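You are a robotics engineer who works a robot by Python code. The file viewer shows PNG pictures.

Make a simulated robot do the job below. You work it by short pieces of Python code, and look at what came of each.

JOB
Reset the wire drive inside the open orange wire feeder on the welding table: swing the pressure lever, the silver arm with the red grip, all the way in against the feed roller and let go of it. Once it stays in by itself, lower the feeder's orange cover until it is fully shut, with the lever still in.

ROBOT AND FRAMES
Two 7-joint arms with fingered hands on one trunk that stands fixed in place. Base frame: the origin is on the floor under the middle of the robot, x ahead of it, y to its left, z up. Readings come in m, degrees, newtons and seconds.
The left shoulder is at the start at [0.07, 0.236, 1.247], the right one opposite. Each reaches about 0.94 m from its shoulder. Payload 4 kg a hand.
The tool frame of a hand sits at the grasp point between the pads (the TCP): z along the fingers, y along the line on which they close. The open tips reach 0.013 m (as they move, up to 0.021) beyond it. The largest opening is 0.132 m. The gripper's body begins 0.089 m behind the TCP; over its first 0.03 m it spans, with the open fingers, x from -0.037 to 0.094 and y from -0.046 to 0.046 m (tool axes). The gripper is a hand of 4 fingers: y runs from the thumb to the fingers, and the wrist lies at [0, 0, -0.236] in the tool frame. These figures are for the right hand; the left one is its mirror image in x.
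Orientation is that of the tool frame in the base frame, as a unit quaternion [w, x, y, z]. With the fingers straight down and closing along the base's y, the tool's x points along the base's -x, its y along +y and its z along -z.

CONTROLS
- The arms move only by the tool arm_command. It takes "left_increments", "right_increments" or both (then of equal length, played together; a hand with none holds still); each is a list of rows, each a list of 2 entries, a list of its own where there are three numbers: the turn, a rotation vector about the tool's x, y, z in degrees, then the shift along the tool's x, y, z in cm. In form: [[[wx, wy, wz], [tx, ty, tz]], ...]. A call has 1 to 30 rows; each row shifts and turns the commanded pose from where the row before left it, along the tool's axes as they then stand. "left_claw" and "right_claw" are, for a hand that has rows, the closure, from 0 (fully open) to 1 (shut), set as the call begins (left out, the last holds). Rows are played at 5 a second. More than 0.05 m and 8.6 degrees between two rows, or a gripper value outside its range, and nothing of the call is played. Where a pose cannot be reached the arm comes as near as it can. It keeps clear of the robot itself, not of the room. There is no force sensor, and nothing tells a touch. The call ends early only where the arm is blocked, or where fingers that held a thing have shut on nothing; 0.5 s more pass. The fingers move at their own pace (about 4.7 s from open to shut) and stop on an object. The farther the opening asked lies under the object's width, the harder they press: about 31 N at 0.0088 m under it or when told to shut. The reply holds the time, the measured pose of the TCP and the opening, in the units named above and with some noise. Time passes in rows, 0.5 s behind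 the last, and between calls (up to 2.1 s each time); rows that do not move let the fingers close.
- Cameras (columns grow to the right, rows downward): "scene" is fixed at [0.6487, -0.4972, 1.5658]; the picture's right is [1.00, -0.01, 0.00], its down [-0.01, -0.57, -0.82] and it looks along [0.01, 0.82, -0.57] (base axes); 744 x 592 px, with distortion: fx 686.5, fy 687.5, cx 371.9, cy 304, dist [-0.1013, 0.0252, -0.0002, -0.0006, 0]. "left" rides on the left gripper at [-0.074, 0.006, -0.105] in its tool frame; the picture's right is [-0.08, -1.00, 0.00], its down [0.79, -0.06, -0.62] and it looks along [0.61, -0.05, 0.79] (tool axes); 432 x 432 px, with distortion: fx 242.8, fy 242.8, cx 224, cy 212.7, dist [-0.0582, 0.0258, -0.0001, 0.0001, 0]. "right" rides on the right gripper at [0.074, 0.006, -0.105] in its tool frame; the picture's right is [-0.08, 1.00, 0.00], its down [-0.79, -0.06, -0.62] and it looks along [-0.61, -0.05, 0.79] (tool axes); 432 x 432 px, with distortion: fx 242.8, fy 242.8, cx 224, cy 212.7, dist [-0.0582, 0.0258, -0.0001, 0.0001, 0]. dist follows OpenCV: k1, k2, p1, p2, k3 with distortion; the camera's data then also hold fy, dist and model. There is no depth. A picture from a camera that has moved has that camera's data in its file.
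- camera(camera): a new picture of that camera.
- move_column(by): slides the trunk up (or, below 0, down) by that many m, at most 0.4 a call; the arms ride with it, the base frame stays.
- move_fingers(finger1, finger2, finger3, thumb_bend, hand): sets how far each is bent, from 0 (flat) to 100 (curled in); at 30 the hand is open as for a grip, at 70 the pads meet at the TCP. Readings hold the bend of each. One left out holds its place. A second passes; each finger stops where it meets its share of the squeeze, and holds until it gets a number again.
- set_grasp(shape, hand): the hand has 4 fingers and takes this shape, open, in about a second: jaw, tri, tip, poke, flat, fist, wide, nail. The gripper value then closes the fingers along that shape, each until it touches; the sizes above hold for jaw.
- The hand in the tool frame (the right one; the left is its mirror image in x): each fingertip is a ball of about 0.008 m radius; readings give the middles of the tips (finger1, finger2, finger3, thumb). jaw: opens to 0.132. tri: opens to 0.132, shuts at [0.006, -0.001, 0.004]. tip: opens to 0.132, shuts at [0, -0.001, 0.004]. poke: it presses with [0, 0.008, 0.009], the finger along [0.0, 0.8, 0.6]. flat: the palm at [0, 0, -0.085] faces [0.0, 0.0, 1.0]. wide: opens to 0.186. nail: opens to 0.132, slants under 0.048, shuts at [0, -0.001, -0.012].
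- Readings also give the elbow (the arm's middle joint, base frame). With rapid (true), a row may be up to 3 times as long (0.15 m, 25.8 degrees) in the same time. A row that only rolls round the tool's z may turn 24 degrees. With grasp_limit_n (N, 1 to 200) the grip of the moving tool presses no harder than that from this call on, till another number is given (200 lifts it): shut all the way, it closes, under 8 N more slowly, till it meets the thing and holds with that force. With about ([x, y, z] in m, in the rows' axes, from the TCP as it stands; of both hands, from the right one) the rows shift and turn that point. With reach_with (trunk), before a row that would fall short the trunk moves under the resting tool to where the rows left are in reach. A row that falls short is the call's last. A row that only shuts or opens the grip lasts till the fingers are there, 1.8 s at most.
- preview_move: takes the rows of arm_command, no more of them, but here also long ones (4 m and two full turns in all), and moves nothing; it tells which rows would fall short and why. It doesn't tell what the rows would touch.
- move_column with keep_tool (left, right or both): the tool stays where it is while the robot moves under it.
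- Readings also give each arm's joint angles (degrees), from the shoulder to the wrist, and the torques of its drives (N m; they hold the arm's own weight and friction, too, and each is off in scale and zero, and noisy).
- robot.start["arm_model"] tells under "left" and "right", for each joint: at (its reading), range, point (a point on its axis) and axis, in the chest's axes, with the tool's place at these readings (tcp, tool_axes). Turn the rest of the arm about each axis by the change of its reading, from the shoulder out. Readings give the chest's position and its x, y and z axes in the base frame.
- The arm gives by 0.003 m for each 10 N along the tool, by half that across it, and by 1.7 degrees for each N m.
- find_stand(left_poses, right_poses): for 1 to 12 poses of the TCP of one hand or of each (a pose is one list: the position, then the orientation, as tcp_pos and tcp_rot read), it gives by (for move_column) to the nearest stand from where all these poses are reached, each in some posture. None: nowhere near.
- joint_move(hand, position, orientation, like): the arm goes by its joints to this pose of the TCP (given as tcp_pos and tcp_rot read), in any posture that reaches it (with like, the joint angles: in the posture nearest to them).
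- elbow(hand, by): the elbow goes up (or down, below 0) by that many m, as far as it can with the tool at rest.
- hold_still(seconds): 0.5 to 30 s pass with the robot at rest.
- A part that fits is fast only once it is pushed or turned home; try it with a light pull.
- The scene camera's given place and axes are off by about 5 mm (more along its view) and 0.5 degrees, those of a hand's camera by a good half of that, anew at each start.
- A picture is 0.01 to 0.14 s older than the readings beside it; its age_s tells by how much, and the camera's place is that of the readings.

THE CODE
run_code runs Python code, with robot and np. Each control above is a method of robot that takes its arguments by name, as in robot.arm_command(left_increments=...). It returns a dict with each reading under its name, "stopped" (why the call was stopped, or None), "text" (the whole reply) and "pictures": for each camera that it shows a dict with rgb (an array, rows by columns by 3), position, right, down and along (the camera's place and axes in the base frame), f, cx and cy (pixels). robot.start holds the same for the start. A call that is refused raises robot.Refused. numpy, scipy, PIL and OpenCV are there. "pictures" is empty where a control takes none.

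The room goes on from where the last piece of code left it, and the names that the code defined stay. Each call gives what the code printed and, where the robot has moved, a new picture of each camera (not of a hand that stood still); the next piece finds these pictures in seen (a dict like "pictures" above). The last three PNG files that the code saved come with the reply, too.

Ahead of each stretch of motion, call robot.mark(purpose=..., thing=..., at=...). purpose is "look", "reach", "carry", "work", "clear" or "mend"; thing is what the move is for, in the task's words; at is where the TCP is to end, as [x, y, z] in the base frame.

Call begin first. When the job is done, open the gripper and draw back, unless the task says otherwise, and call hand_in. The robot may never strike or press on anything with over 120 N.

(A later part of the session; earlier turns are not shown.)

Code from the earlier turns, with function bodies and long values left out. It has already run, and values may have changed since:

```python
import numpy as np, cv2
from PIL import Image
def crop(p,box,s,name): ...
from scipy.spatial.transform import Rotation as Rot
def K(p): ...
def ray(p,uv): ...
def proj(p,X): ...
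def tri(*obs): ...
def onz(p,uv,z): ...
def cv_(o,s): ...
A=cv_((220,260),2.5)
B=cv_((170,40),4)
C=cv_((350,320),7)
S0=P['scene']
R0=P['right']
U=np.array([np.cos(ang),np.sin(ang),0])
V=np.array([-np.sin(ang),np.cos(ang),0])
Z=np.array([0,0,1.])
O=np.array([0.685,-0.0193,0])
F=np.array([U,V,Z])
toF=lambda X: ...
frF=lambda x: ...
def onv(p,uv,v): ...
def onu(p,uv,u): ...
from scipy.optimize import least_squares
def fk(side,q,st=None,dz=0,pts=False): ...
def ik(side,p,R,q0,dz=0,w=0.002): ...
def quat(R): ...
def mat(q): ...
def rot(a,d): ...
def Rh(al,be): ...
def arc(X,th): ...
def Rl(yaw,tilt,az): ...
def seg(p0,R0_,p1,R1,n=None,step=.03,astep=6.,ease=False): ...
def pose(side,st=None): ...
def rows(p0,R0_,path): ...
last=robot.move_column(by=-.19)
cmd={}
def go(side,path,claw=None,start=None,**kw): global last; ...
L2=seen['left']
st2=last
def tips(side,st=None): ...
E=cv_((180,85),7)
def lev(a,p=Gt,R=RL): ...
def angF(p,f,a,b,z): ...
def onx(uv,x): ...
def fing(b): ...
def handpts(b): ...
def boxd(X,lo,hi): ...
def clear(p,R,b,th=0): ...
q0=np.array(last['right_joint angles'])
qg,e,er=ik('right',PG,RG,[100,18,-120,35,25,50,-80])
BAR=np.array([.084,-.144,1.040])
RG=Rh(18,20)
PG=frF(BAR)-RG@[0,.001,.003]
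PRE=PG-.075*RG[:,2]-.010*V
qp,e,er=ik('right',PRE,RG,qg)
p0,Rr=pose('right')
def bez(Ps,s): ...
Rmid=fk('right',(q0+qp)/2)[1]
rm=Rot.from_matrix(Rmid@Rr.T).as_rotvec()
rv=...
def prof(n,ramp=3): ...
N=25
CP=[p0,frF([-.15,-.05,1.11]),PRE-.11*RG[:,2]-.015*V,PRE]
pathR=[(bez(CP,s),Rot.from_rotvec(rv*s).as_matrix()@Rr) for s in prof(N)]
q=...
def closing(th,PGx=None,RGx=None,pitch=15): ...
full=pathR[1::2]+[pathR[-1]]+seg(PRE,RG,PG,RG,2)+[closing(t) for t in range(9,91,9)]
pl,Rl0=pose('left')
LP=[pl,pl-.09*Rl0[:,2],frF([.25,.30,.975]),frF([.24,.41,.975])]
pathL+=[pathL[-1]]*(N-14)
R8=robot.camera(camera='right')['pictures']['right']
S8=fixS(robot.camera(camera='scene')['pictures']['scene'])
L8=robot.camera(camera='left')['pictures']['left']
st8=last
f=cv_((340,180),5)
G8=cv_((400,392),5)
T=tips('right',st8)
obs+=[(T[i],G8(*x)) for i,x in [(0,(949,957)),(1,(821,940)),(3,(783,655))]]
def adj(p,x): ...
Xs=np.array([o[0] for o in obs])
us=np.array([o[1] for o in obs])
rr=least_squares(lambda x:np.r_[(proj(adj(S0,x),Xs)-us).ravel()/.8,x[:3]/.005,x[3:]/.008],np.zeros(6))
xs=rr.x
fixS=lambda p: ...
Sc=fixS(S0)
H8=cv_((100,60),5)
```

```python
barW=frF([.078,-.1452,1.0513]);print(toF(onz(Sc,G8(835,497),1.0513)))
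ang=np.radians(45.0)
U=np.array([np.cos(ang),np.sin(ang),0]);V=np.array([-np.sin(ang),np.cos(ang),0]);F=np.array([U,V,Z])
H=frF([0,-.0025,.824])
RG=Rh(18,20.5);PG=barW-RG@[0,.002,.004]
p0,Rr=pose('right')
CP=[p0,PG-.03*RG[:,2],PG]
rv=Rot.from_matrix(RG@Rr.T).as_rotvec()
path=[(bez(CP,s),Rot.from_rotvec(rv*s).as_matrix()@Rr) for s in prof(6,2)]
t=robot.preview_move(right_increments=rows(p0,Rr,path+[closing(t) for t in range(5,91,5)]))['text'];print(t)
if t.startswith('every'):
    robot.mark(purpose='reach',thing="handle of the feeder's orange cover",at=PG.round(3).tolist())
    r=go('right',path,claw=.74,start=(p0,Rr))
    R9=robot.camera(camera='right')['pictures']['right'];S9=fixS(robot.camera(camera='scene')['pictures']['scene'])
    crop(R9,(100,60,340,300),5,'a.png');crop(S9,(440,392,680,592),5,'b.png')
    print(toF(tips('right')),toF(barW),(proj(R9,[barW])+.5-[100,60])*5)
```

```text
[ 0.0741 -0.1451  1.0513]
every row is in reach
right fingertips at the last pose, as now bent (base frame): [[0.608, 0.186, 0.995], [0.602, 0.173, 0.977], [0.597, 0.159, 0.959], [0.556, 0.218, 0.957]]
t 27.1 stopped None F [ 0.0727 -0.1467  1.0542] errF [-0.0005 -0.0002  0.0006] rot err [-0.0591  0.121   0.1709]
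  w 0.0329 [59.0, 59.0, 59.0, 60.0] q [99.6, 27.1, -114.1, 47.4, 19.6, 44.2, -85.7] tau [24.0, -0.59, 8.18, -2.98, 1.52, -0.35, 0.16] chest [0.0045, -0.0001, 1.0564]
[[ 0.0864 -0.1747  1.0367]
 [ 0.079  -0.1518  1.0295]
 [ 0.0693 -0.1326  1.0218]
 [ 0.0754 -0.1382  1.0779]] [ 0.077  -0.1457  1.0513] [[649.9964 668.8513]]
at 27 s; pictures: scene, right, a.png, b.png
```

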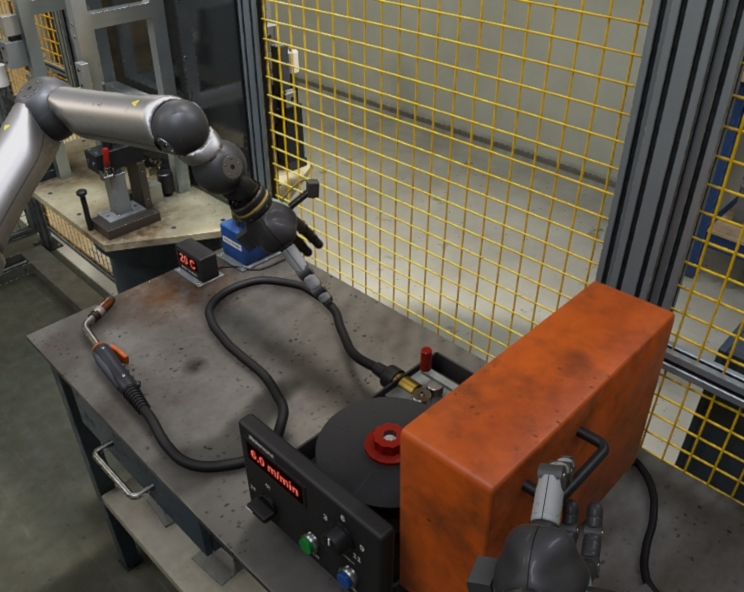

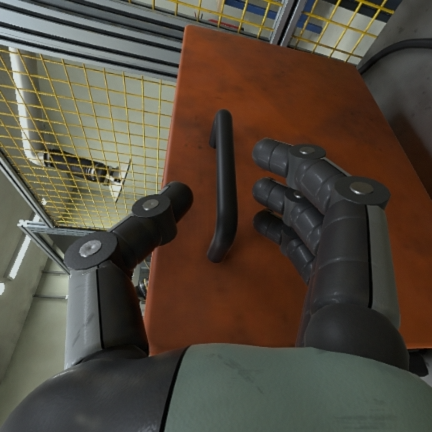

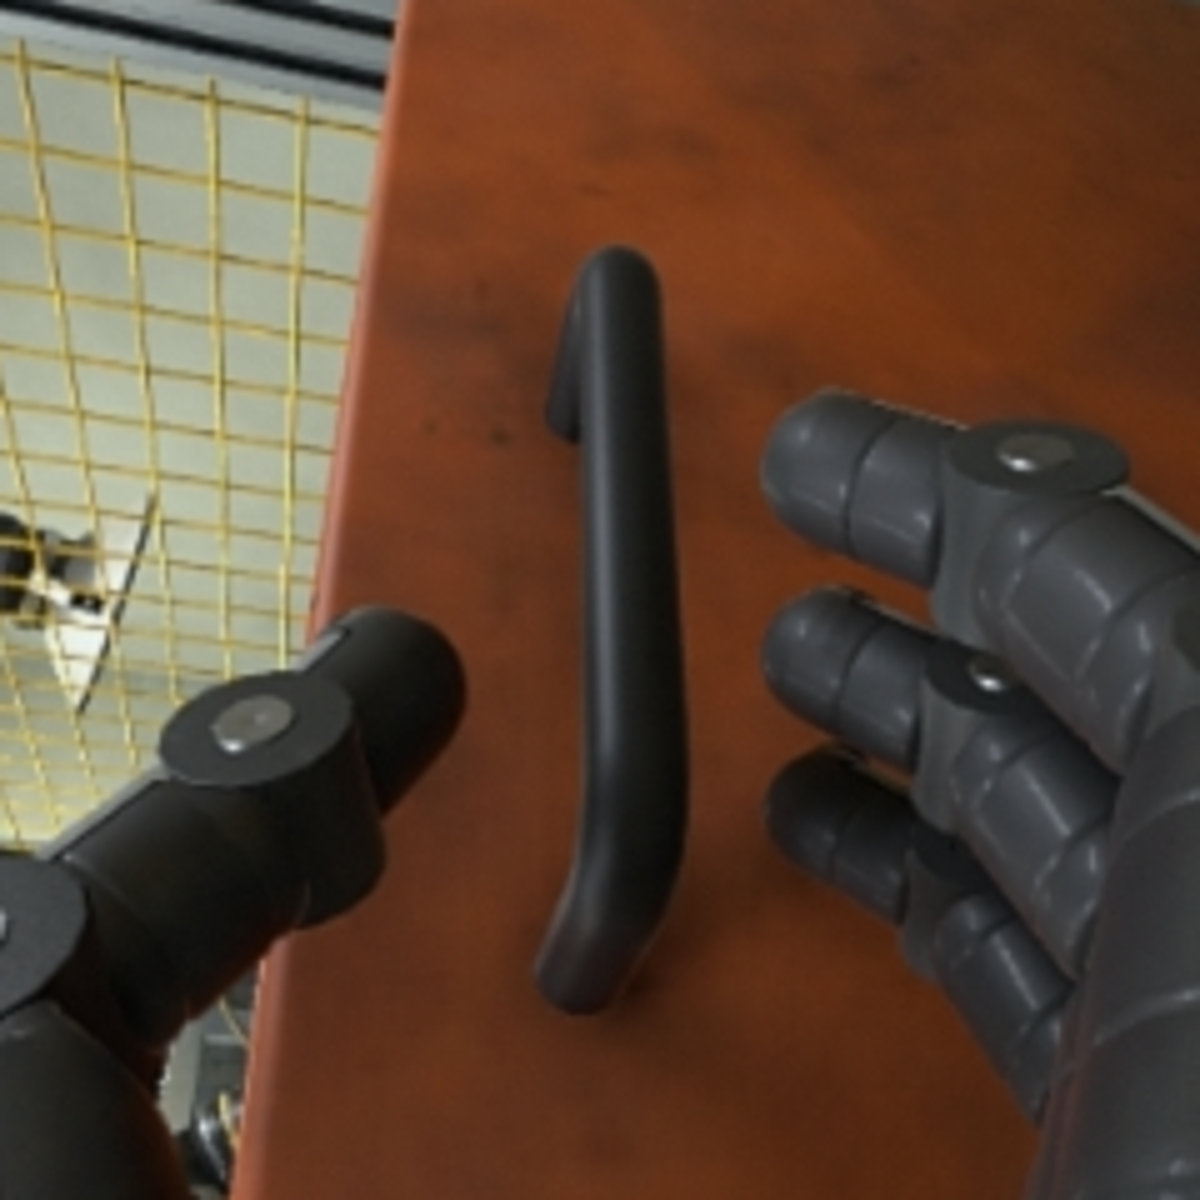

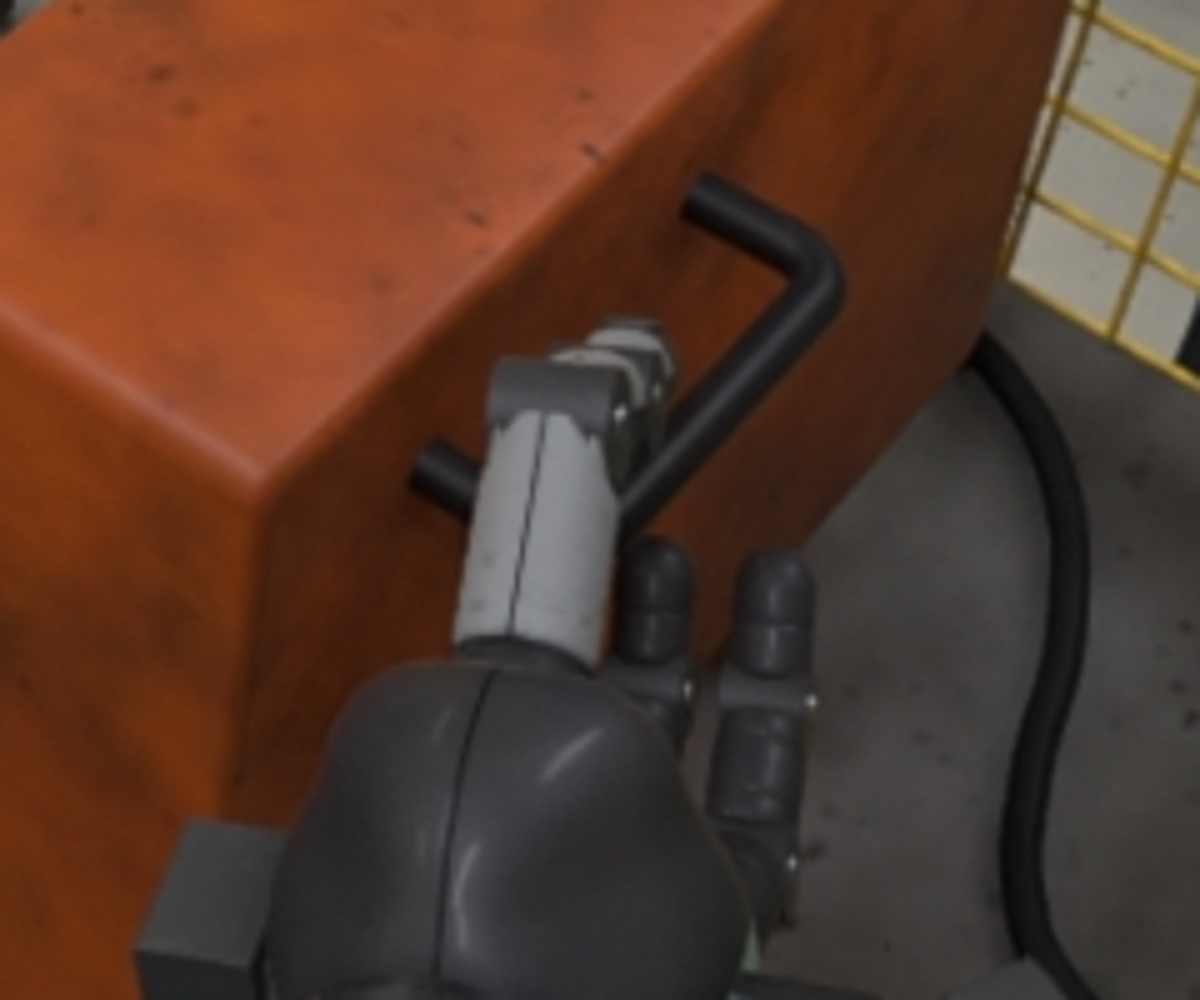

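```python
print('foot1',toF(tri((R8,H8(506,708)),(R9,H8(576,977)))[0]),'far corner',toF(tri((R8,H8(545,195)),(R9,H8(620,246)))[0]),'speck',toF(tri((R8,H8(460,346)),(R9,H8(500,436)))[0]))
print('speck vs scene',toF(tri((Sc,G8(628,466)),(R9,H8(576,977)))[0]))
def handle_line(z=1.0515,vb=-.1455,u0=.0515,u1=.152,rc=.014):
    L=[[u0,v,z] for v in np.linspace(-.112,vb+rc,4)]
    L+=[[u0+rc-rc*np.cos(t),vb+rc-rc*np.sin(t),z] for t in np.linspace(0,np.pi/2,6)]
    L+=[[u1-rc+rc*np.sin(t),vb+rc-rc*np.cos(t),z] for t in np.linspace(0,np.pi/2,6)]
    L+=[[u1,v,z] for v in np.linspace(vb+rc,-.112,4)]
    return frF(L)
def over(p,box,s,lines,name,pts=None):
    im=np.array(Image.fromarray(p['rgb']).crop(box).resize((int((box[2]-box[0])*s),int((box[3]-box[1])*s)),Image.BICUBIC))
    for L in lines:
        cv2.polylines(im,[((proj(p,L)+.5-box[:2])*s).astype(np.int32)],False,(0,255,0),1,cv2.LINE_AA)
    if pts is not None:
        for x in (proj(p,pts)+.5-box[:2])*s: cv2.circle(im,tuple(int(k) for k in x),4,(0,255,255),-1)
    Image.fromarray(im).save(name)
over(R9,(100,60,340,300),4,[handle_line()],'a.png',tips('right'));over(S9,(440,392,680,592),4,[handle_line()],'b.png',tips('right'))
```

```text
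foot1 [ 0.0581 -0.1028  1.0503] far corner [ 0.1633 -0.1369  1.0503] speck [ 0.1563 -0.101   1.0628]
speck vs scene [ 0.053  -0.1126  1.0519]
at 27 s; pictures: a.png, b.png
```

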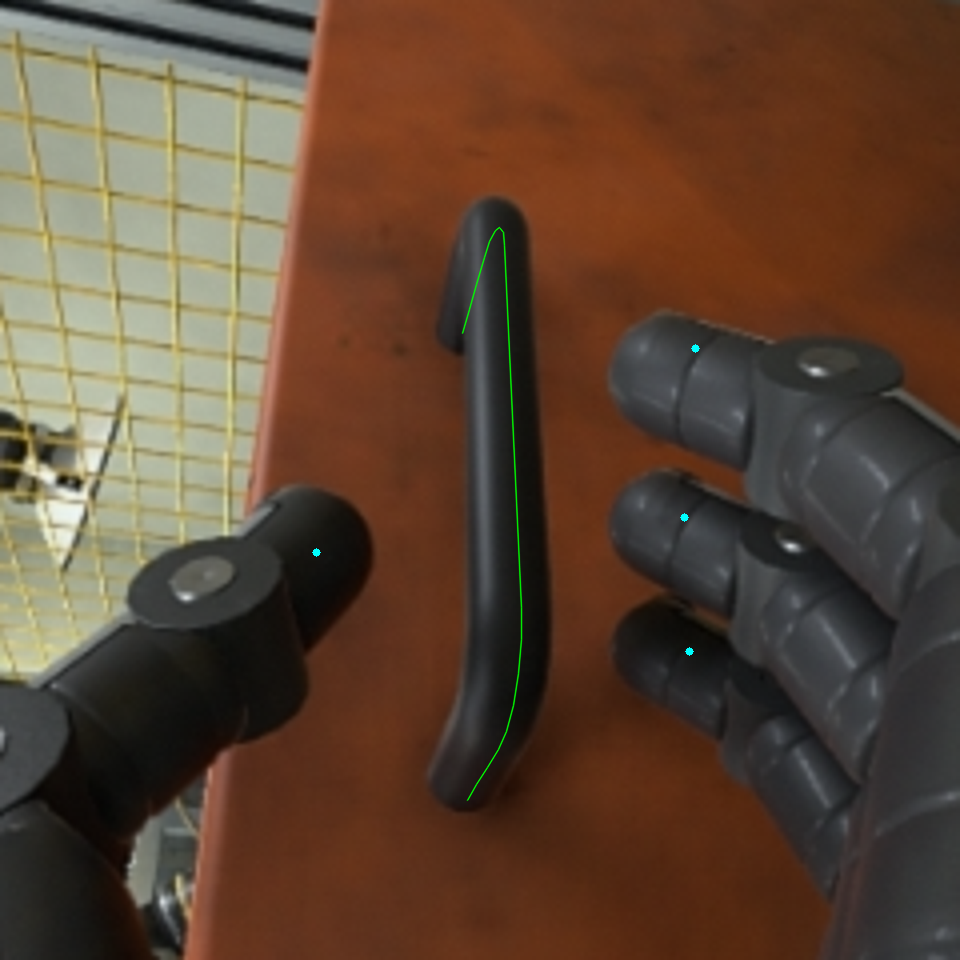

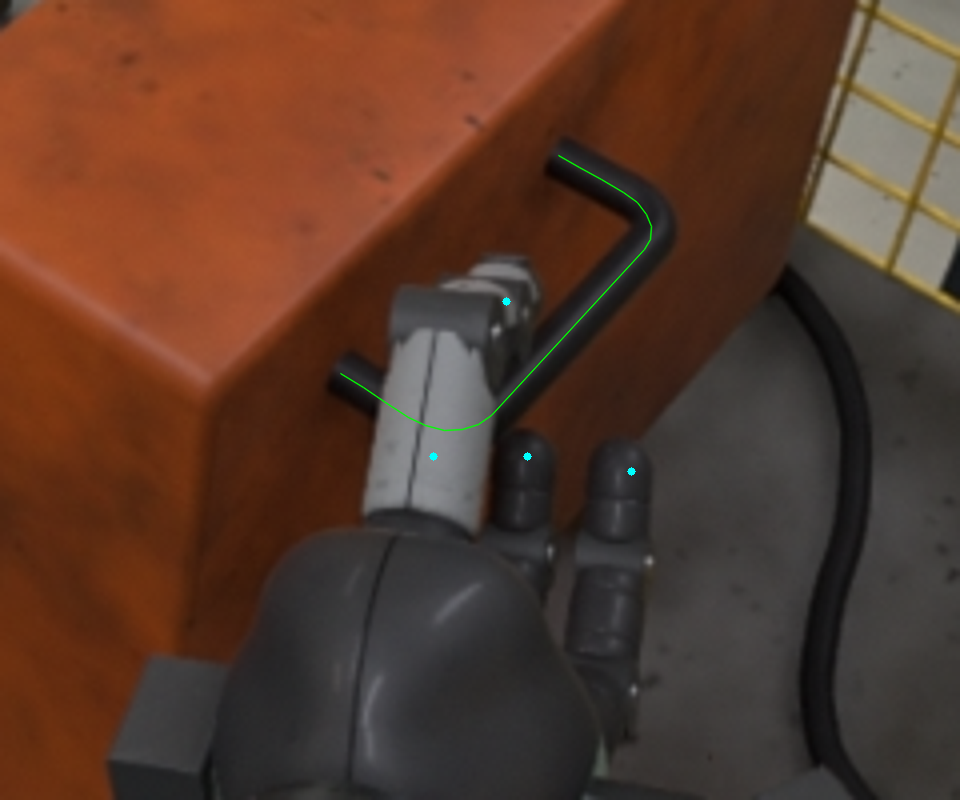

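```python
r=go('right',[cmd['right']],claw=1.,grasp_limit_n=25)
print(r['right_fingertips']);print(toF(tips('right')))
def snap(th=0):
    global Rn,Sn,Ln
    Rn=robot.camera(camera='right')['pictures']['right'];Sn=fixS(robot.camera(camera='scene')['pictures']['scene']);Ln=robot.camera(camera='left')['pictures']['left']
    hl=np.array([arc(x,th) for x in handle_line()])
    over(Rn,(100,60,340,300),4,[hl],'a.png')
    c=proj(Sn,hl.mean(0))[0].astype(int)
    over(Sn,(c[0]-120,c[1]-100,c[0]+120,c[1]+110),4,[hl],'b.png')
snap()
```

```text
t 29.2 stopped None F [ 0.0733 -0.1446  1.0554] errF [0.0001 0.0019 0.0018] rot err [-0.1072 -0.1003  0.206 ]
  w 0.0013 [77.0, 65.0, 73.0, 71.0] q [99.7, 27.1, -114.1, 47.3, 19.6, 44.0, -85.7] tau [22.18, 0.49, 5.81, -2.82, 0.77, -0.1, 0.19] chest [0.0039, 0.0009, 1.0569]
[[0.0228, -0.0073, -0.0005], [-0.0007, 0.0149, 0.0063], [-0.0225, 0.0021, 0.0032], [0.0002, -0.0075, 0.0026]]
[[ 0.0809 -0.1628  1.069 ]
 [ 0.079  -0.1465  1.0404]
 [ 0.0684 -0.1242  1.0465]
 [ 0.0758 -0.1416  1.0623]]
at 29 s; pictures: scene, right, a.png, b.png
```

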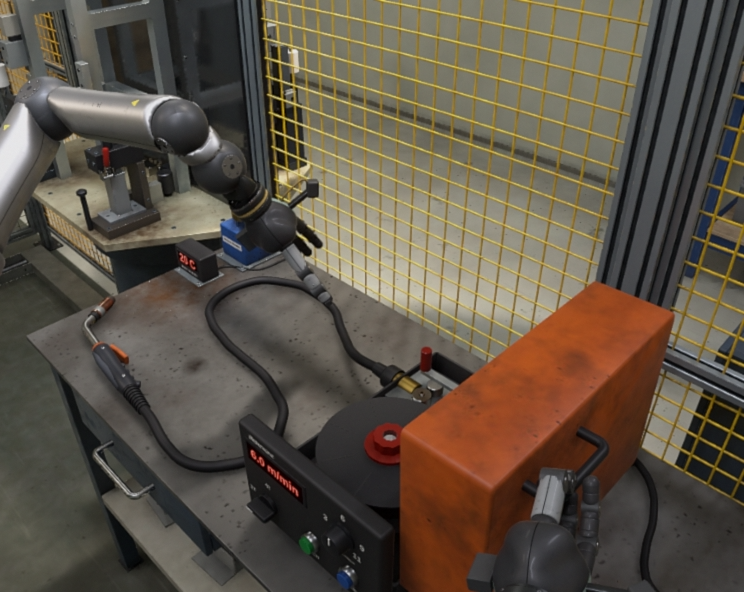

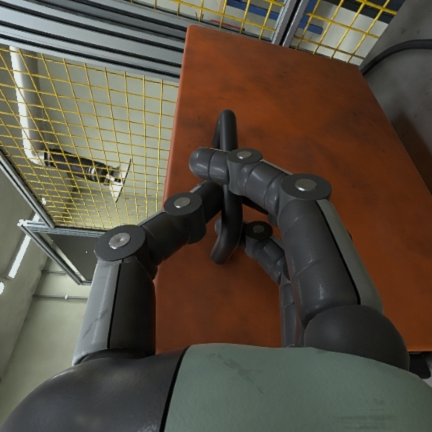

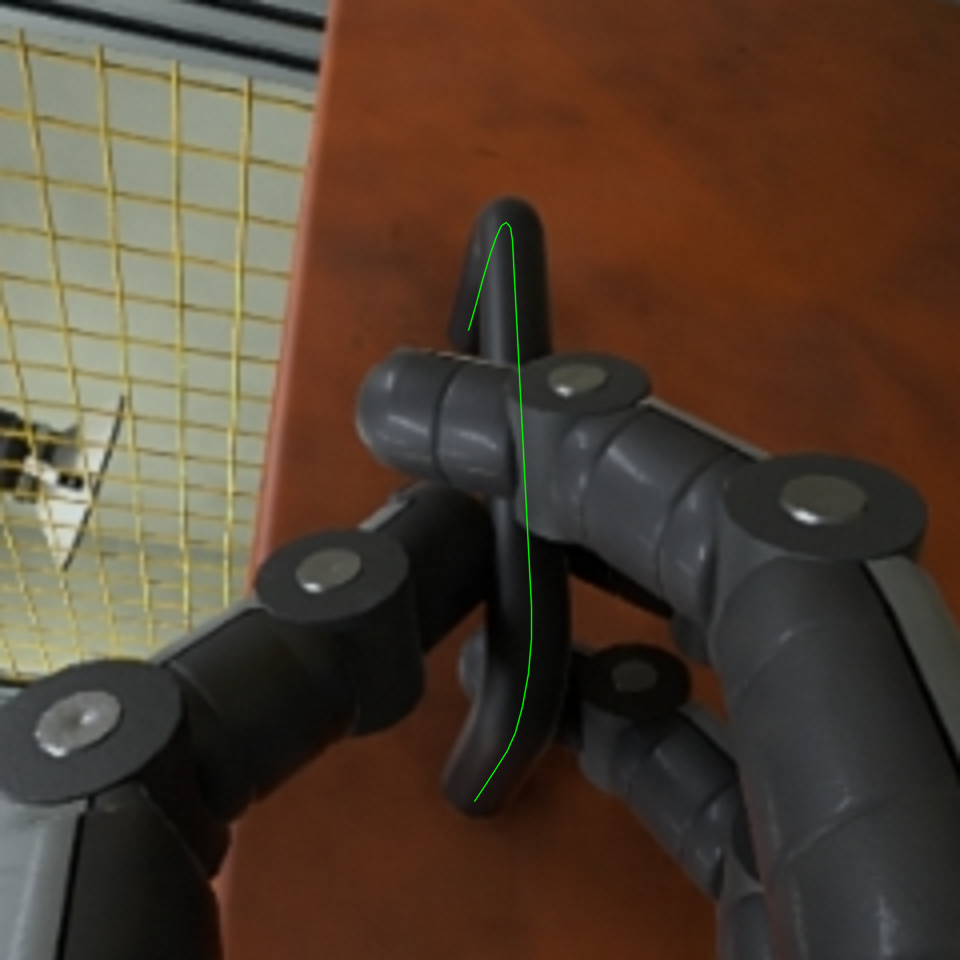

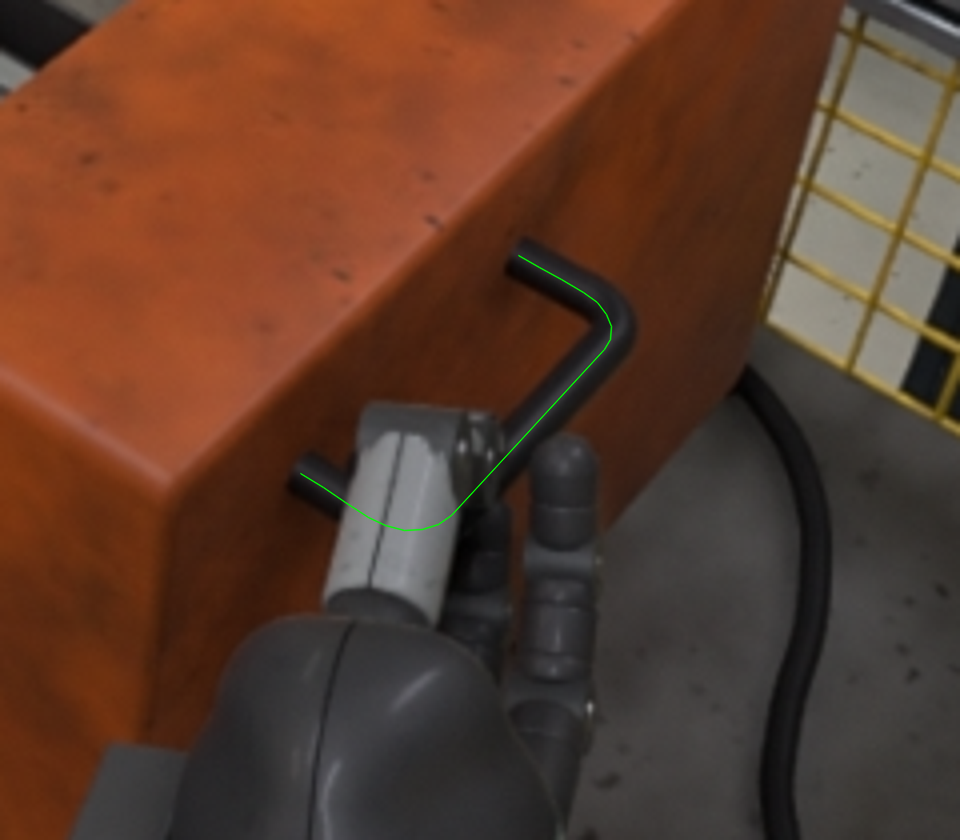

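```python
PG2=PG+0.001*V+0.0012*Z
cl=lambda t:closing(t,PG2,RG,pitch=10)
print(clear(*cl(90),[77,65,73,71],90))
robot.mark(purpose='work',thing="feeder's orange cover",at=cl(90)[0].round(3).tolist())
r=go('right',[cl(48*s) for s in prof(14)])
print(r['right_fingertips'])
snap(48)
```

```text
{'f1': 0.0454, 'f2': 0.031, 'f3': 0.0088, 'th': 0.0237, 'body': 0.0279}
t 32.4 stopped None F [0.075  0.0735 1.0831] errF [ 0.0017  0.0002 -0.0019] rot err [ 0.0505 -0.3896 -0.0357]
  w 0.0008 [77.0, 64.0, 72.0, 72.0] q [131.7, 24.5, -125.6, 94.2, -5.2, 8.4, -118.0] tau [22.21, 1.2, 11.76, -6.22, 2.66, -0.42, 0.24] chest [0.0049, 0.0002, 1.0568]
[[0.0228, -0.0073, -0.0005], [-0.0004, 0.0176, 0.0063], [-0.023, 0.0024, 0.0049], [0.0002, -0.0062, 0.0018]]
at 32 s; pictures: scene, right, a.png, b.png
```

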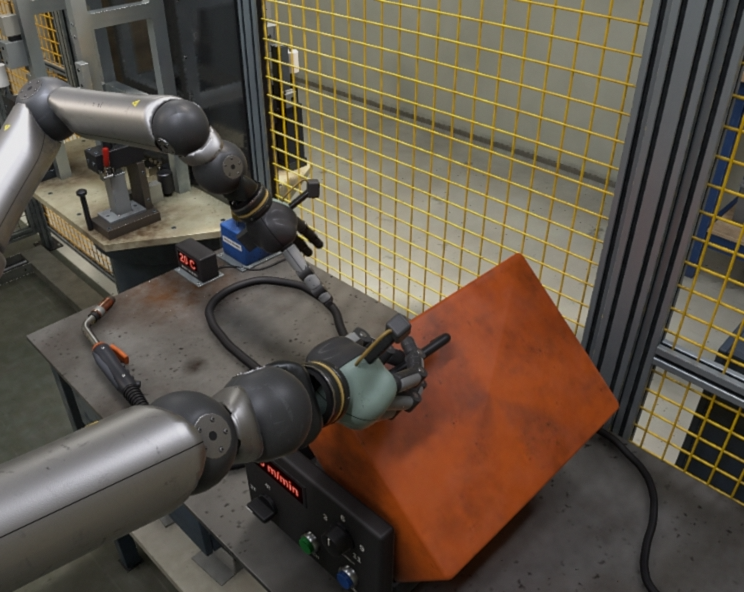

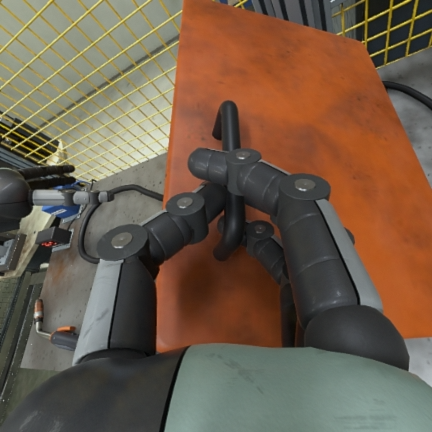

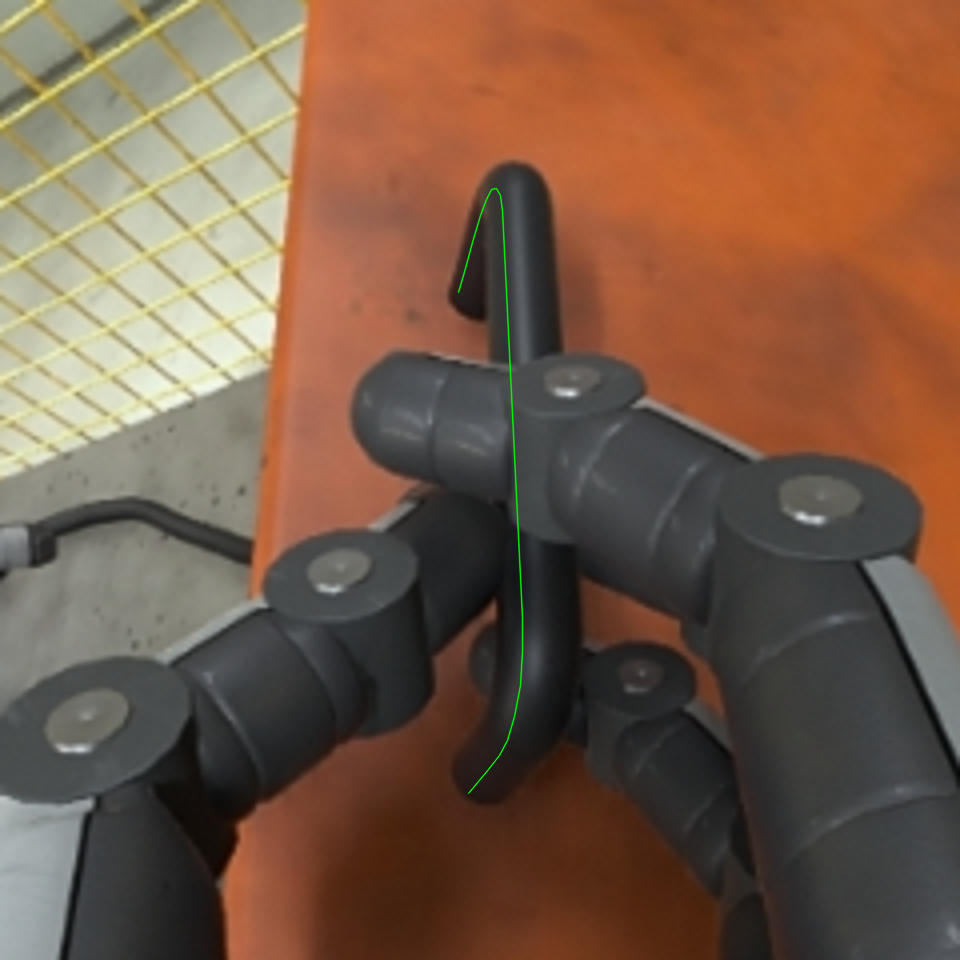

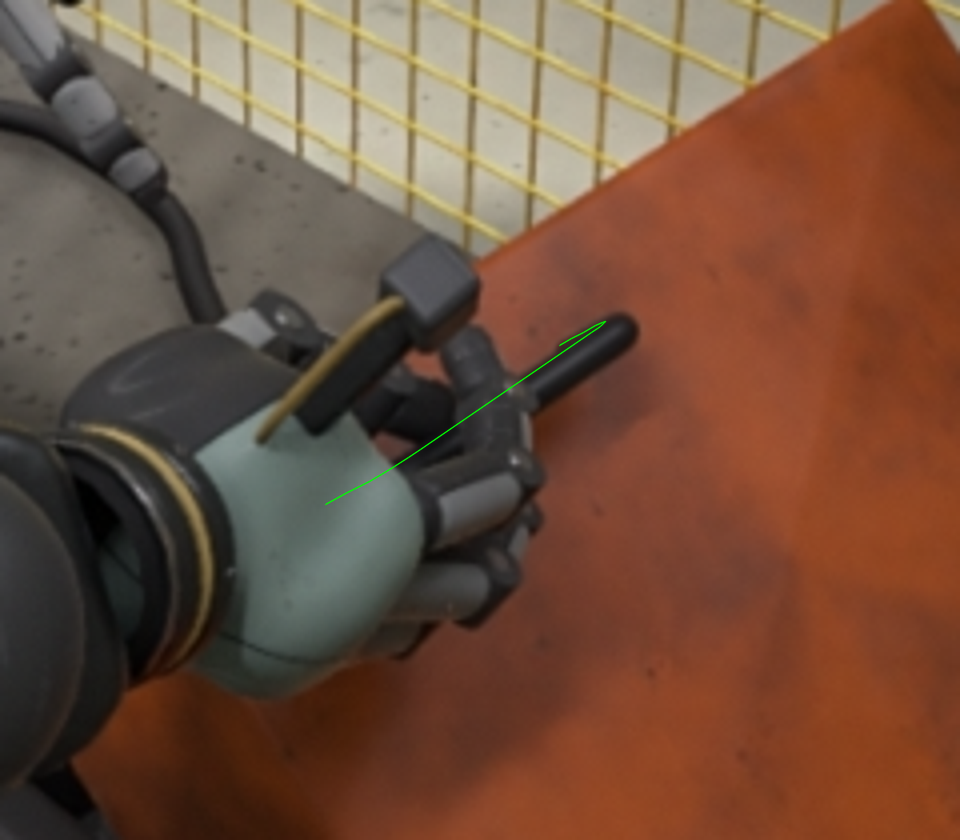

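```python
R10,S10,L10=Rn,Sn,Ln
hl=np.array([arc(x,48) for x in handle_line()]);c=proj(S10,hl.mean(0))[0].astype(int)
fS=cv_((c[0]-120,c[1]-100),4);fR=cv_((100,60),4)
# bar axis from two planes
def plane(p,a,b):
    o,d1=ray(p,a);_,d2=ray(p,b);d=(d1+d2)/2;n=np.cross(d,U);n/=np.linalg.norm(n);return n,n@o
def barpos(*pl):
    A_=np.array([[n@V,n@Z] for n,_ in pl]);b=np.array([k-n@O for n,k in pl]);return np.linalg.lstsq(A_,b,rcond=None)[0]
b48=barpos(plane(S10,fS(550,383),fS(600,346)),plane(R10,fR(523,300),fR(539,620)))
b0=barpos(plane(Sc,G8(835,497),G8(995,320)),plane(R9,H8(624,400),H8(636,700)),plane(R8,H8(544,300),H8(541,500)))
print(b0,b48,toF(arc(frF([0,*b0]),48)))
h=toF(H)[1:];print(np.linalg.norm(b0-h),np.linalg.norm(b48-h))
def boxlines(th,Hh):
    lo=[-.001,-.110,.825];hi=[.376,.003,1.087];Ls=[]
    import itertools
    cs=list(itertools.product(*zip(lo,hi)))
    for a in cs:
        for b in cs:
            if a<b and sum(x!=y for x,y in zip(a,b))==1:
                X=frF(np.linspace(a,b,8));Ls.append(Hh+(X-Hh)@rot(U,-th).T)
    return Ls
over(Sc,(360,230,700,592),3,boxlines(0,H),'a.png');over(S10,(300,230,640,592),3,boxlines(48,H),'b.png')
crop(L10,(252,0,432,200),5,'c.png')
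```

```text
[-0.1456  1.0524] [0.0737 1.0706] [0.     0.0715 1.0832]
0.2695195700940507 0.2580773408612237
at 32 s; pictures: a.png, b.png, c.png
```

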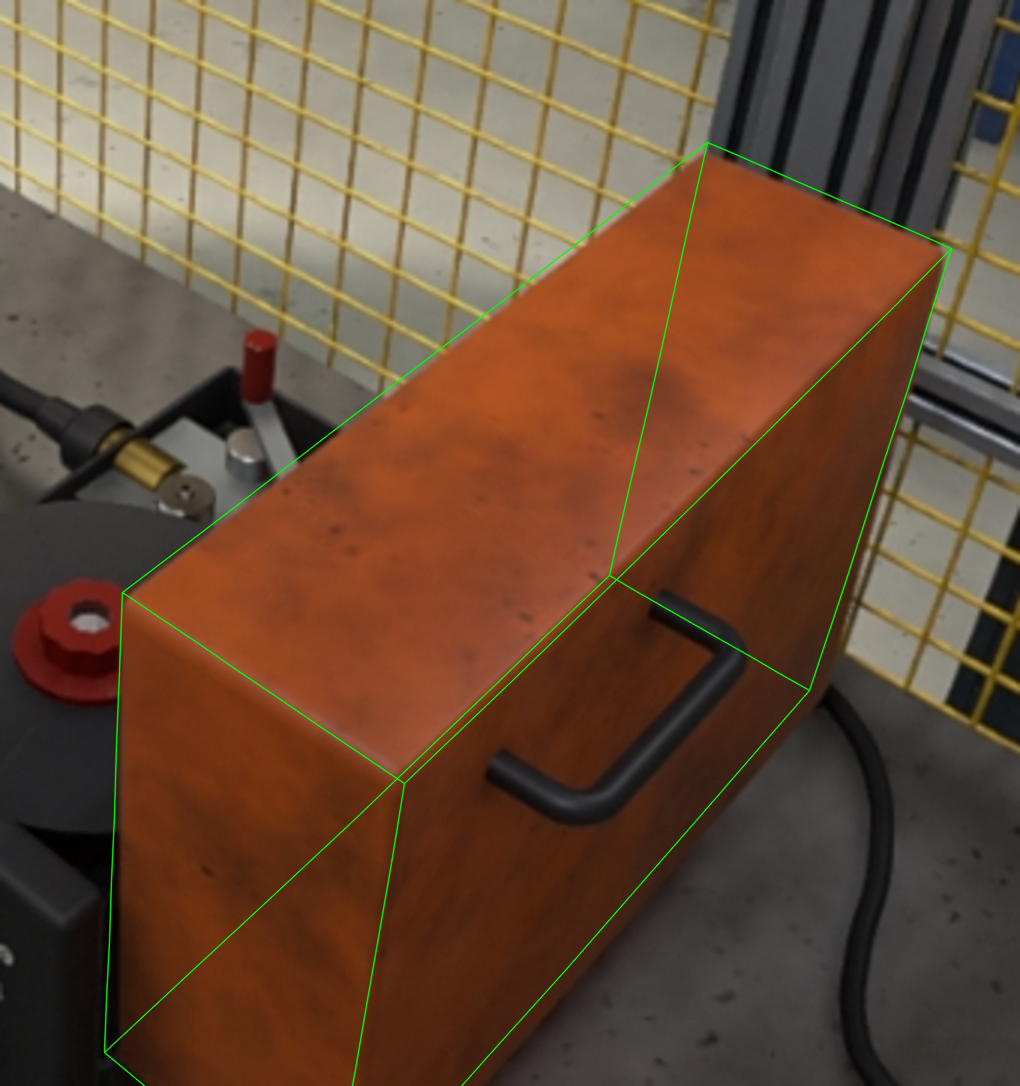

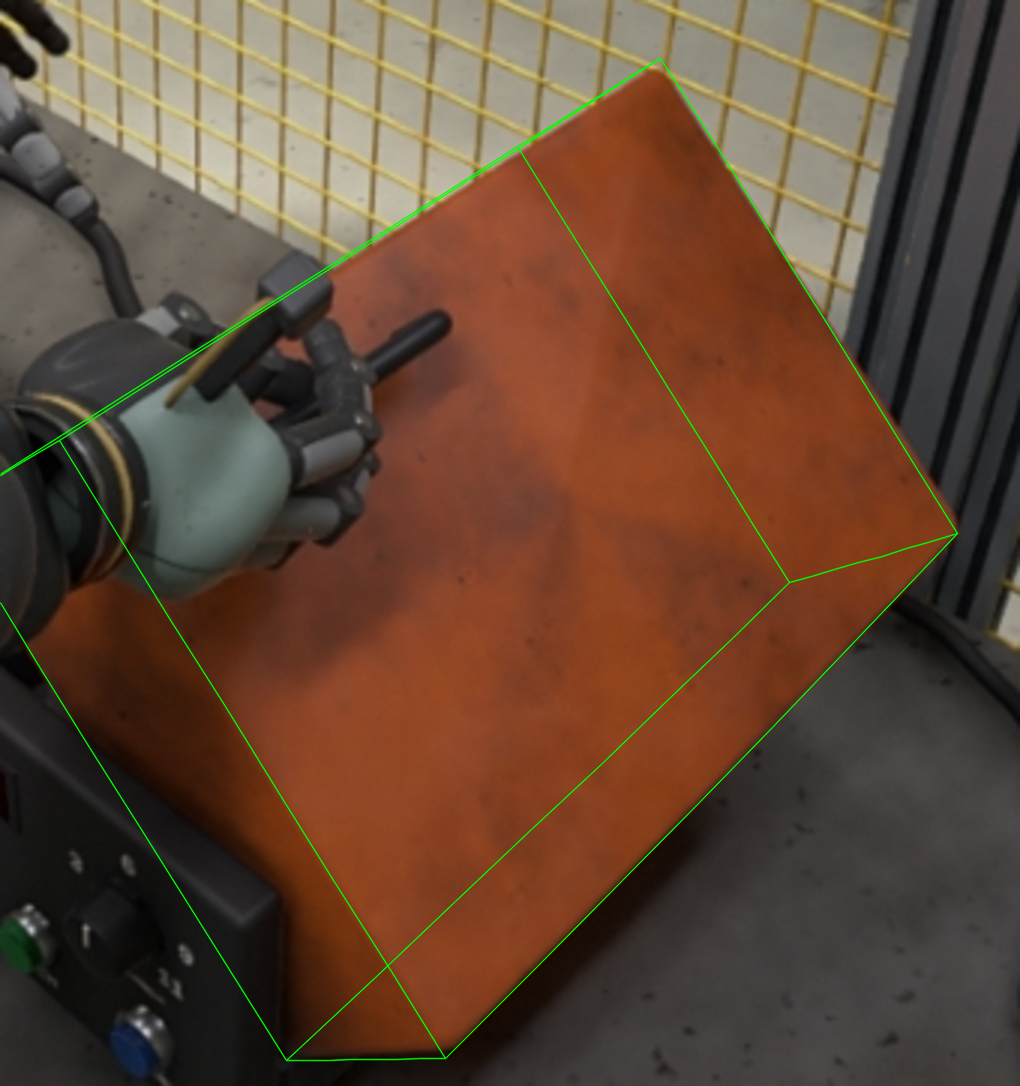

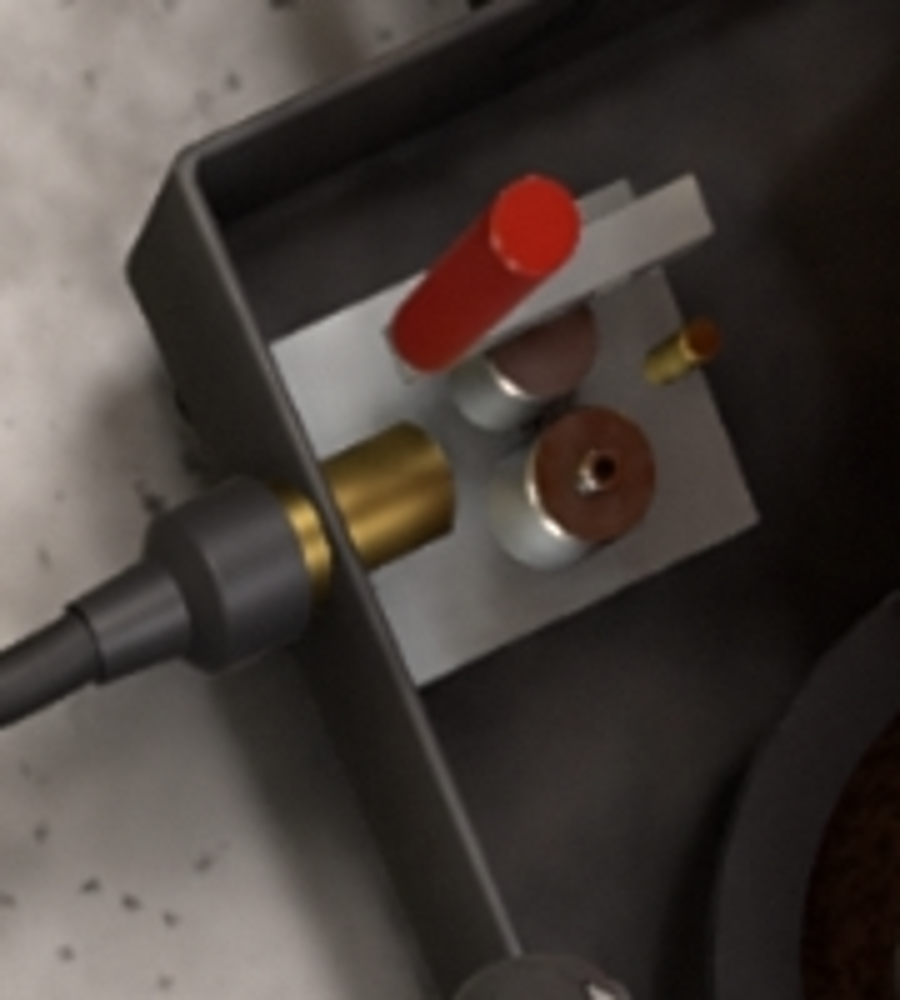

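```python
H=frF([0,-.0065,.823])
path=[cl(48+37*s) for s in prof(14,4)]
robot.mark(purpose='work',thing="feeder's orange cover",at=cl(89.5)[0].round(3).tolist())
r=go('right',path)
print(r['right_fingertips'])
snap(85);crop(Ln,(232,0,432,330),3.5,'c.png')
```

```text
t 35.7 stopped None F [0.0746 0.2139 0.9821] errF [0.0011 0.0015 0.    ] rot err [-0.2406 -0.6768  0.2925]
  w 0.0002 [77.0, 65.0, 72.0, 72.0] q [140.8, -1.5, -126.1, 109.2, -23.2, -22.3, -119.3] tau [15.78, 8.45, 3.25, -7.23, -0.52, -1.03, 0.22] chest [0.0034, 0.0022, 1.0586]
[[0.0228, -0.0073, -0.0005], [-0.0006, 0.0165, 0.005], [-0.023, 0.0024, 0.0049], [0.0001, -0.007, 0.0011]]
at 36 s; pictures: scene, right, a.png, b.png, c.png
```

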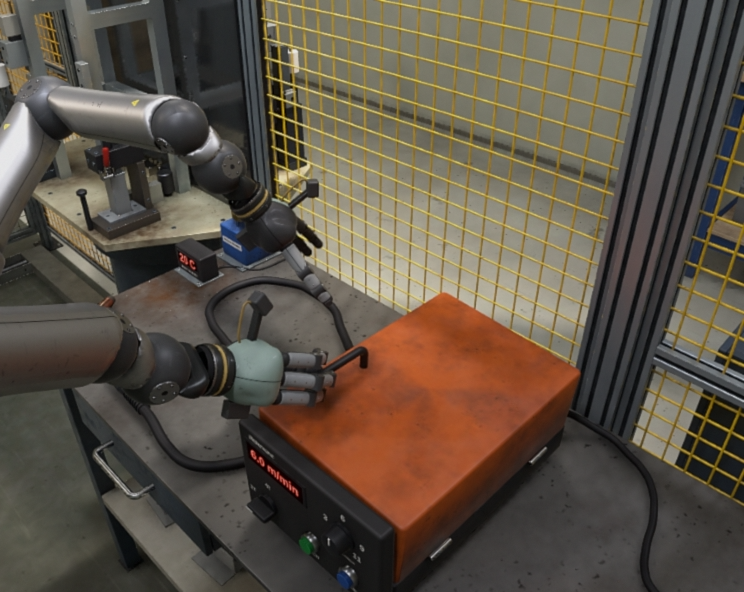

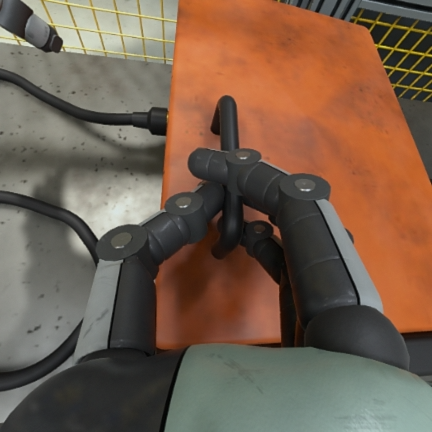

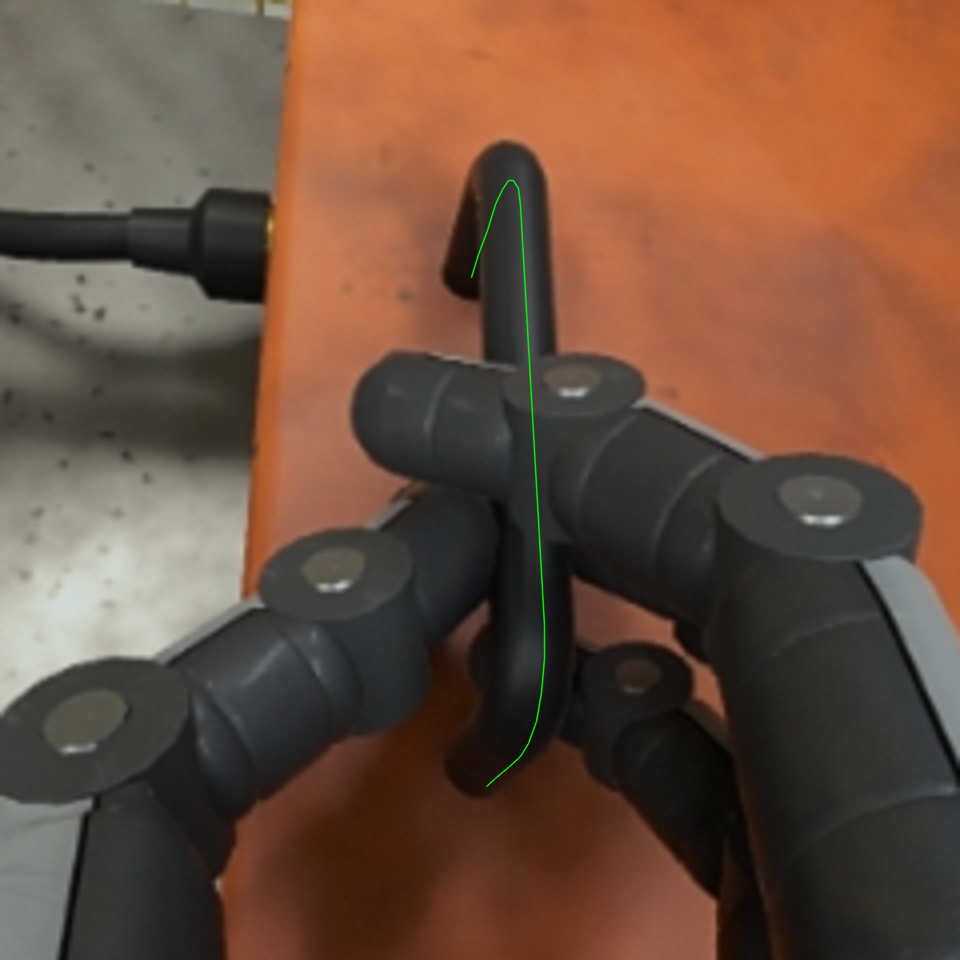

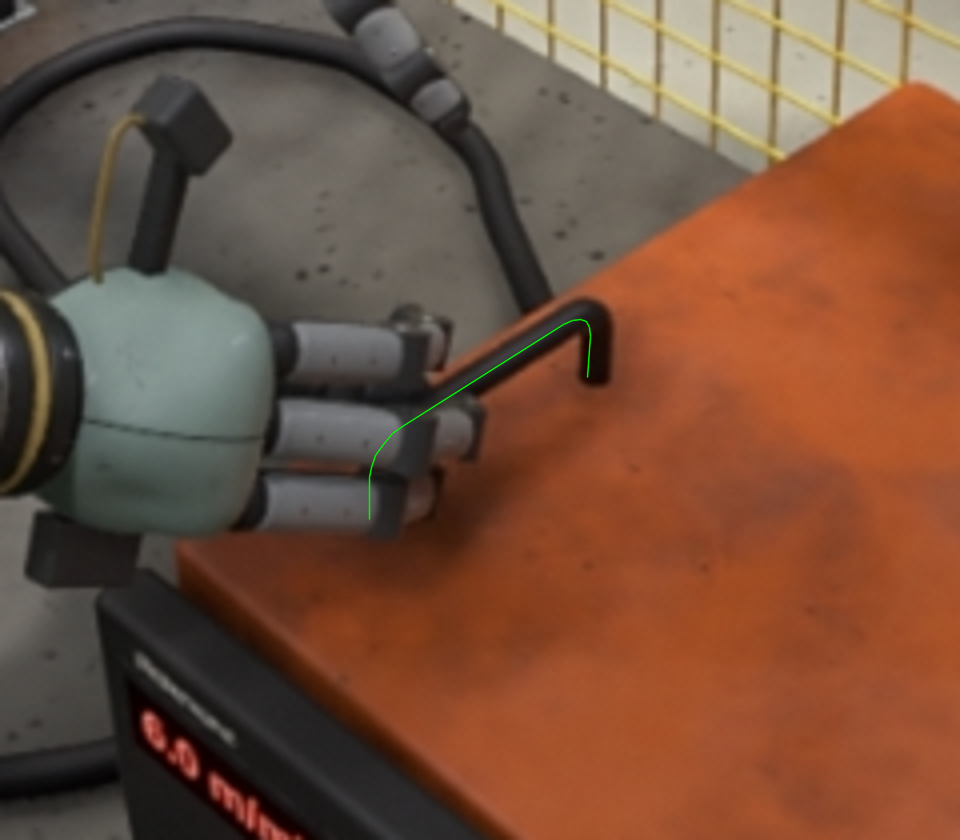

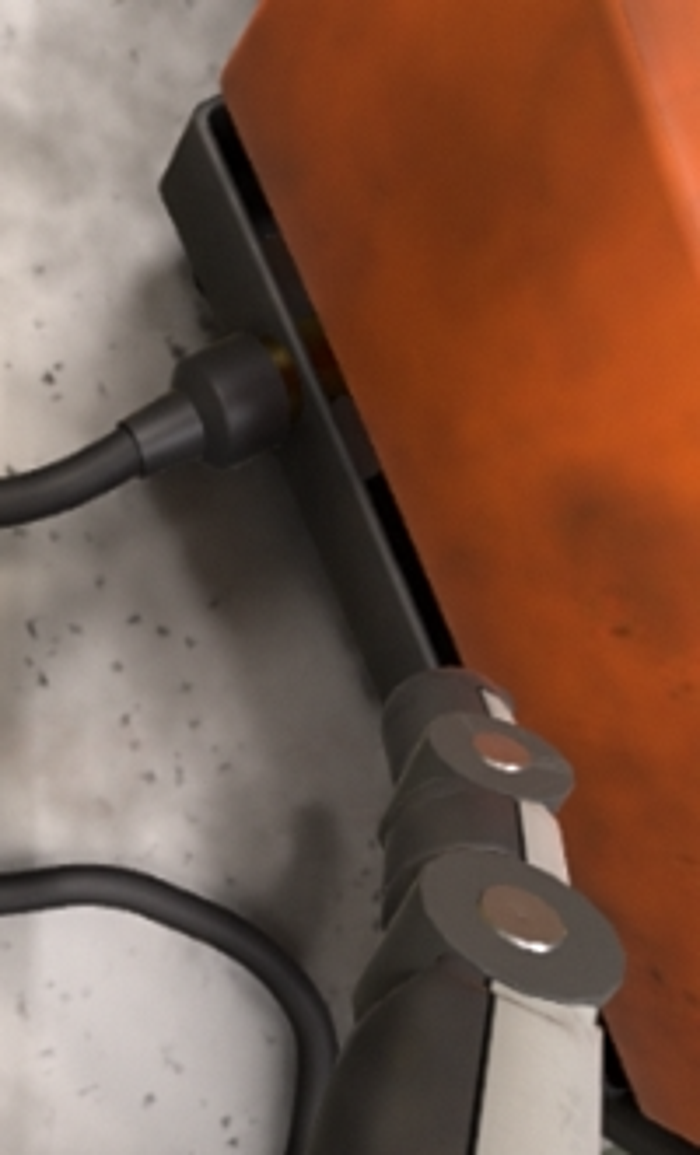

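```python
L11,S11=Ln,Sn
fL=cv_((232,0),3.5)
print('cover',[toF(onv(L11,fL(*x),.259)) for x in [(222,88),(350,395),(462,666)]])
print('base',[toF(onv(L11,fL(*x),.259)) for x in [(199,115),(312,400),(425,655)]])
print('hinge',toF(onz(S11,(441,549),.821)),toF(onz(S11,(538,456),.821)))
print([ (t,toF(cl(t)[0])) for t in (85,88,89,90,90.5)])
```

```text
cover [array([0.3678, 0.259 , 0.844 ]), array([0.2698, 0.259 , 0.8413]), array([0.1766, 0.259 , 0.8403])]
base [array([0.3712, 0.259 , 0.8266]), array([0.2754, 0.259 , 0.8196]), array([0.1808, 0.259 , 0.8222])]
hinge [ 0.0749 -0.007   0.821 ] [ 0.2937 -0.0075  0.821 ]
[(85, array([0.0735, 0.2124, 0.9821])), (88, array([0.0735, 0.2205, 0.9704])), (89, array([0.0735, 0.223 , 0.9664])), (90, array([0.0735, 0.2255, 0.9624])), (90.5, array([0.0735, 0.2267, 0.9604]))]
at 36 s; pictures: none, as the robot has not moved
```

```python
path=[(cl(t)[0]+.0007*V,cl(t)[1]) for t in [86,87,87.9,88.6,89.2,89.6,89.9]]
r=go('right',path)
print(r['right_fingertips'])
snap(89.5);crop(Ln,(232,0,432,330),3.5,'c.png')
```

```text
t 37.4 stopped None F [0.0747 0.2239 0.9672] errF [ 0.0013 -0.002   0.0044] rot err [-0.1885 -0.8361  0.1517]
  w 0.0001 [77.0, 65.0, 72.0, 72.0] q [140.9, -6.1, -125.7, 109.5, -27.1, -26.2, -117.6] tau [11.22, 5.22, 3.71, -1.49, 0.07, 1.16, 0.33] chest [0.0035, 0.0019, 1.0587]
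[[0.0228, -0.0073, -0.0005], [-0.0006, 0.0165, 0.005], [-0.023, 0.0024, 0.0049], [-0.0002, -0.0059, 0.0021]]
at 37 s; pictures: scene, right, a.png, b.png, c.png
```

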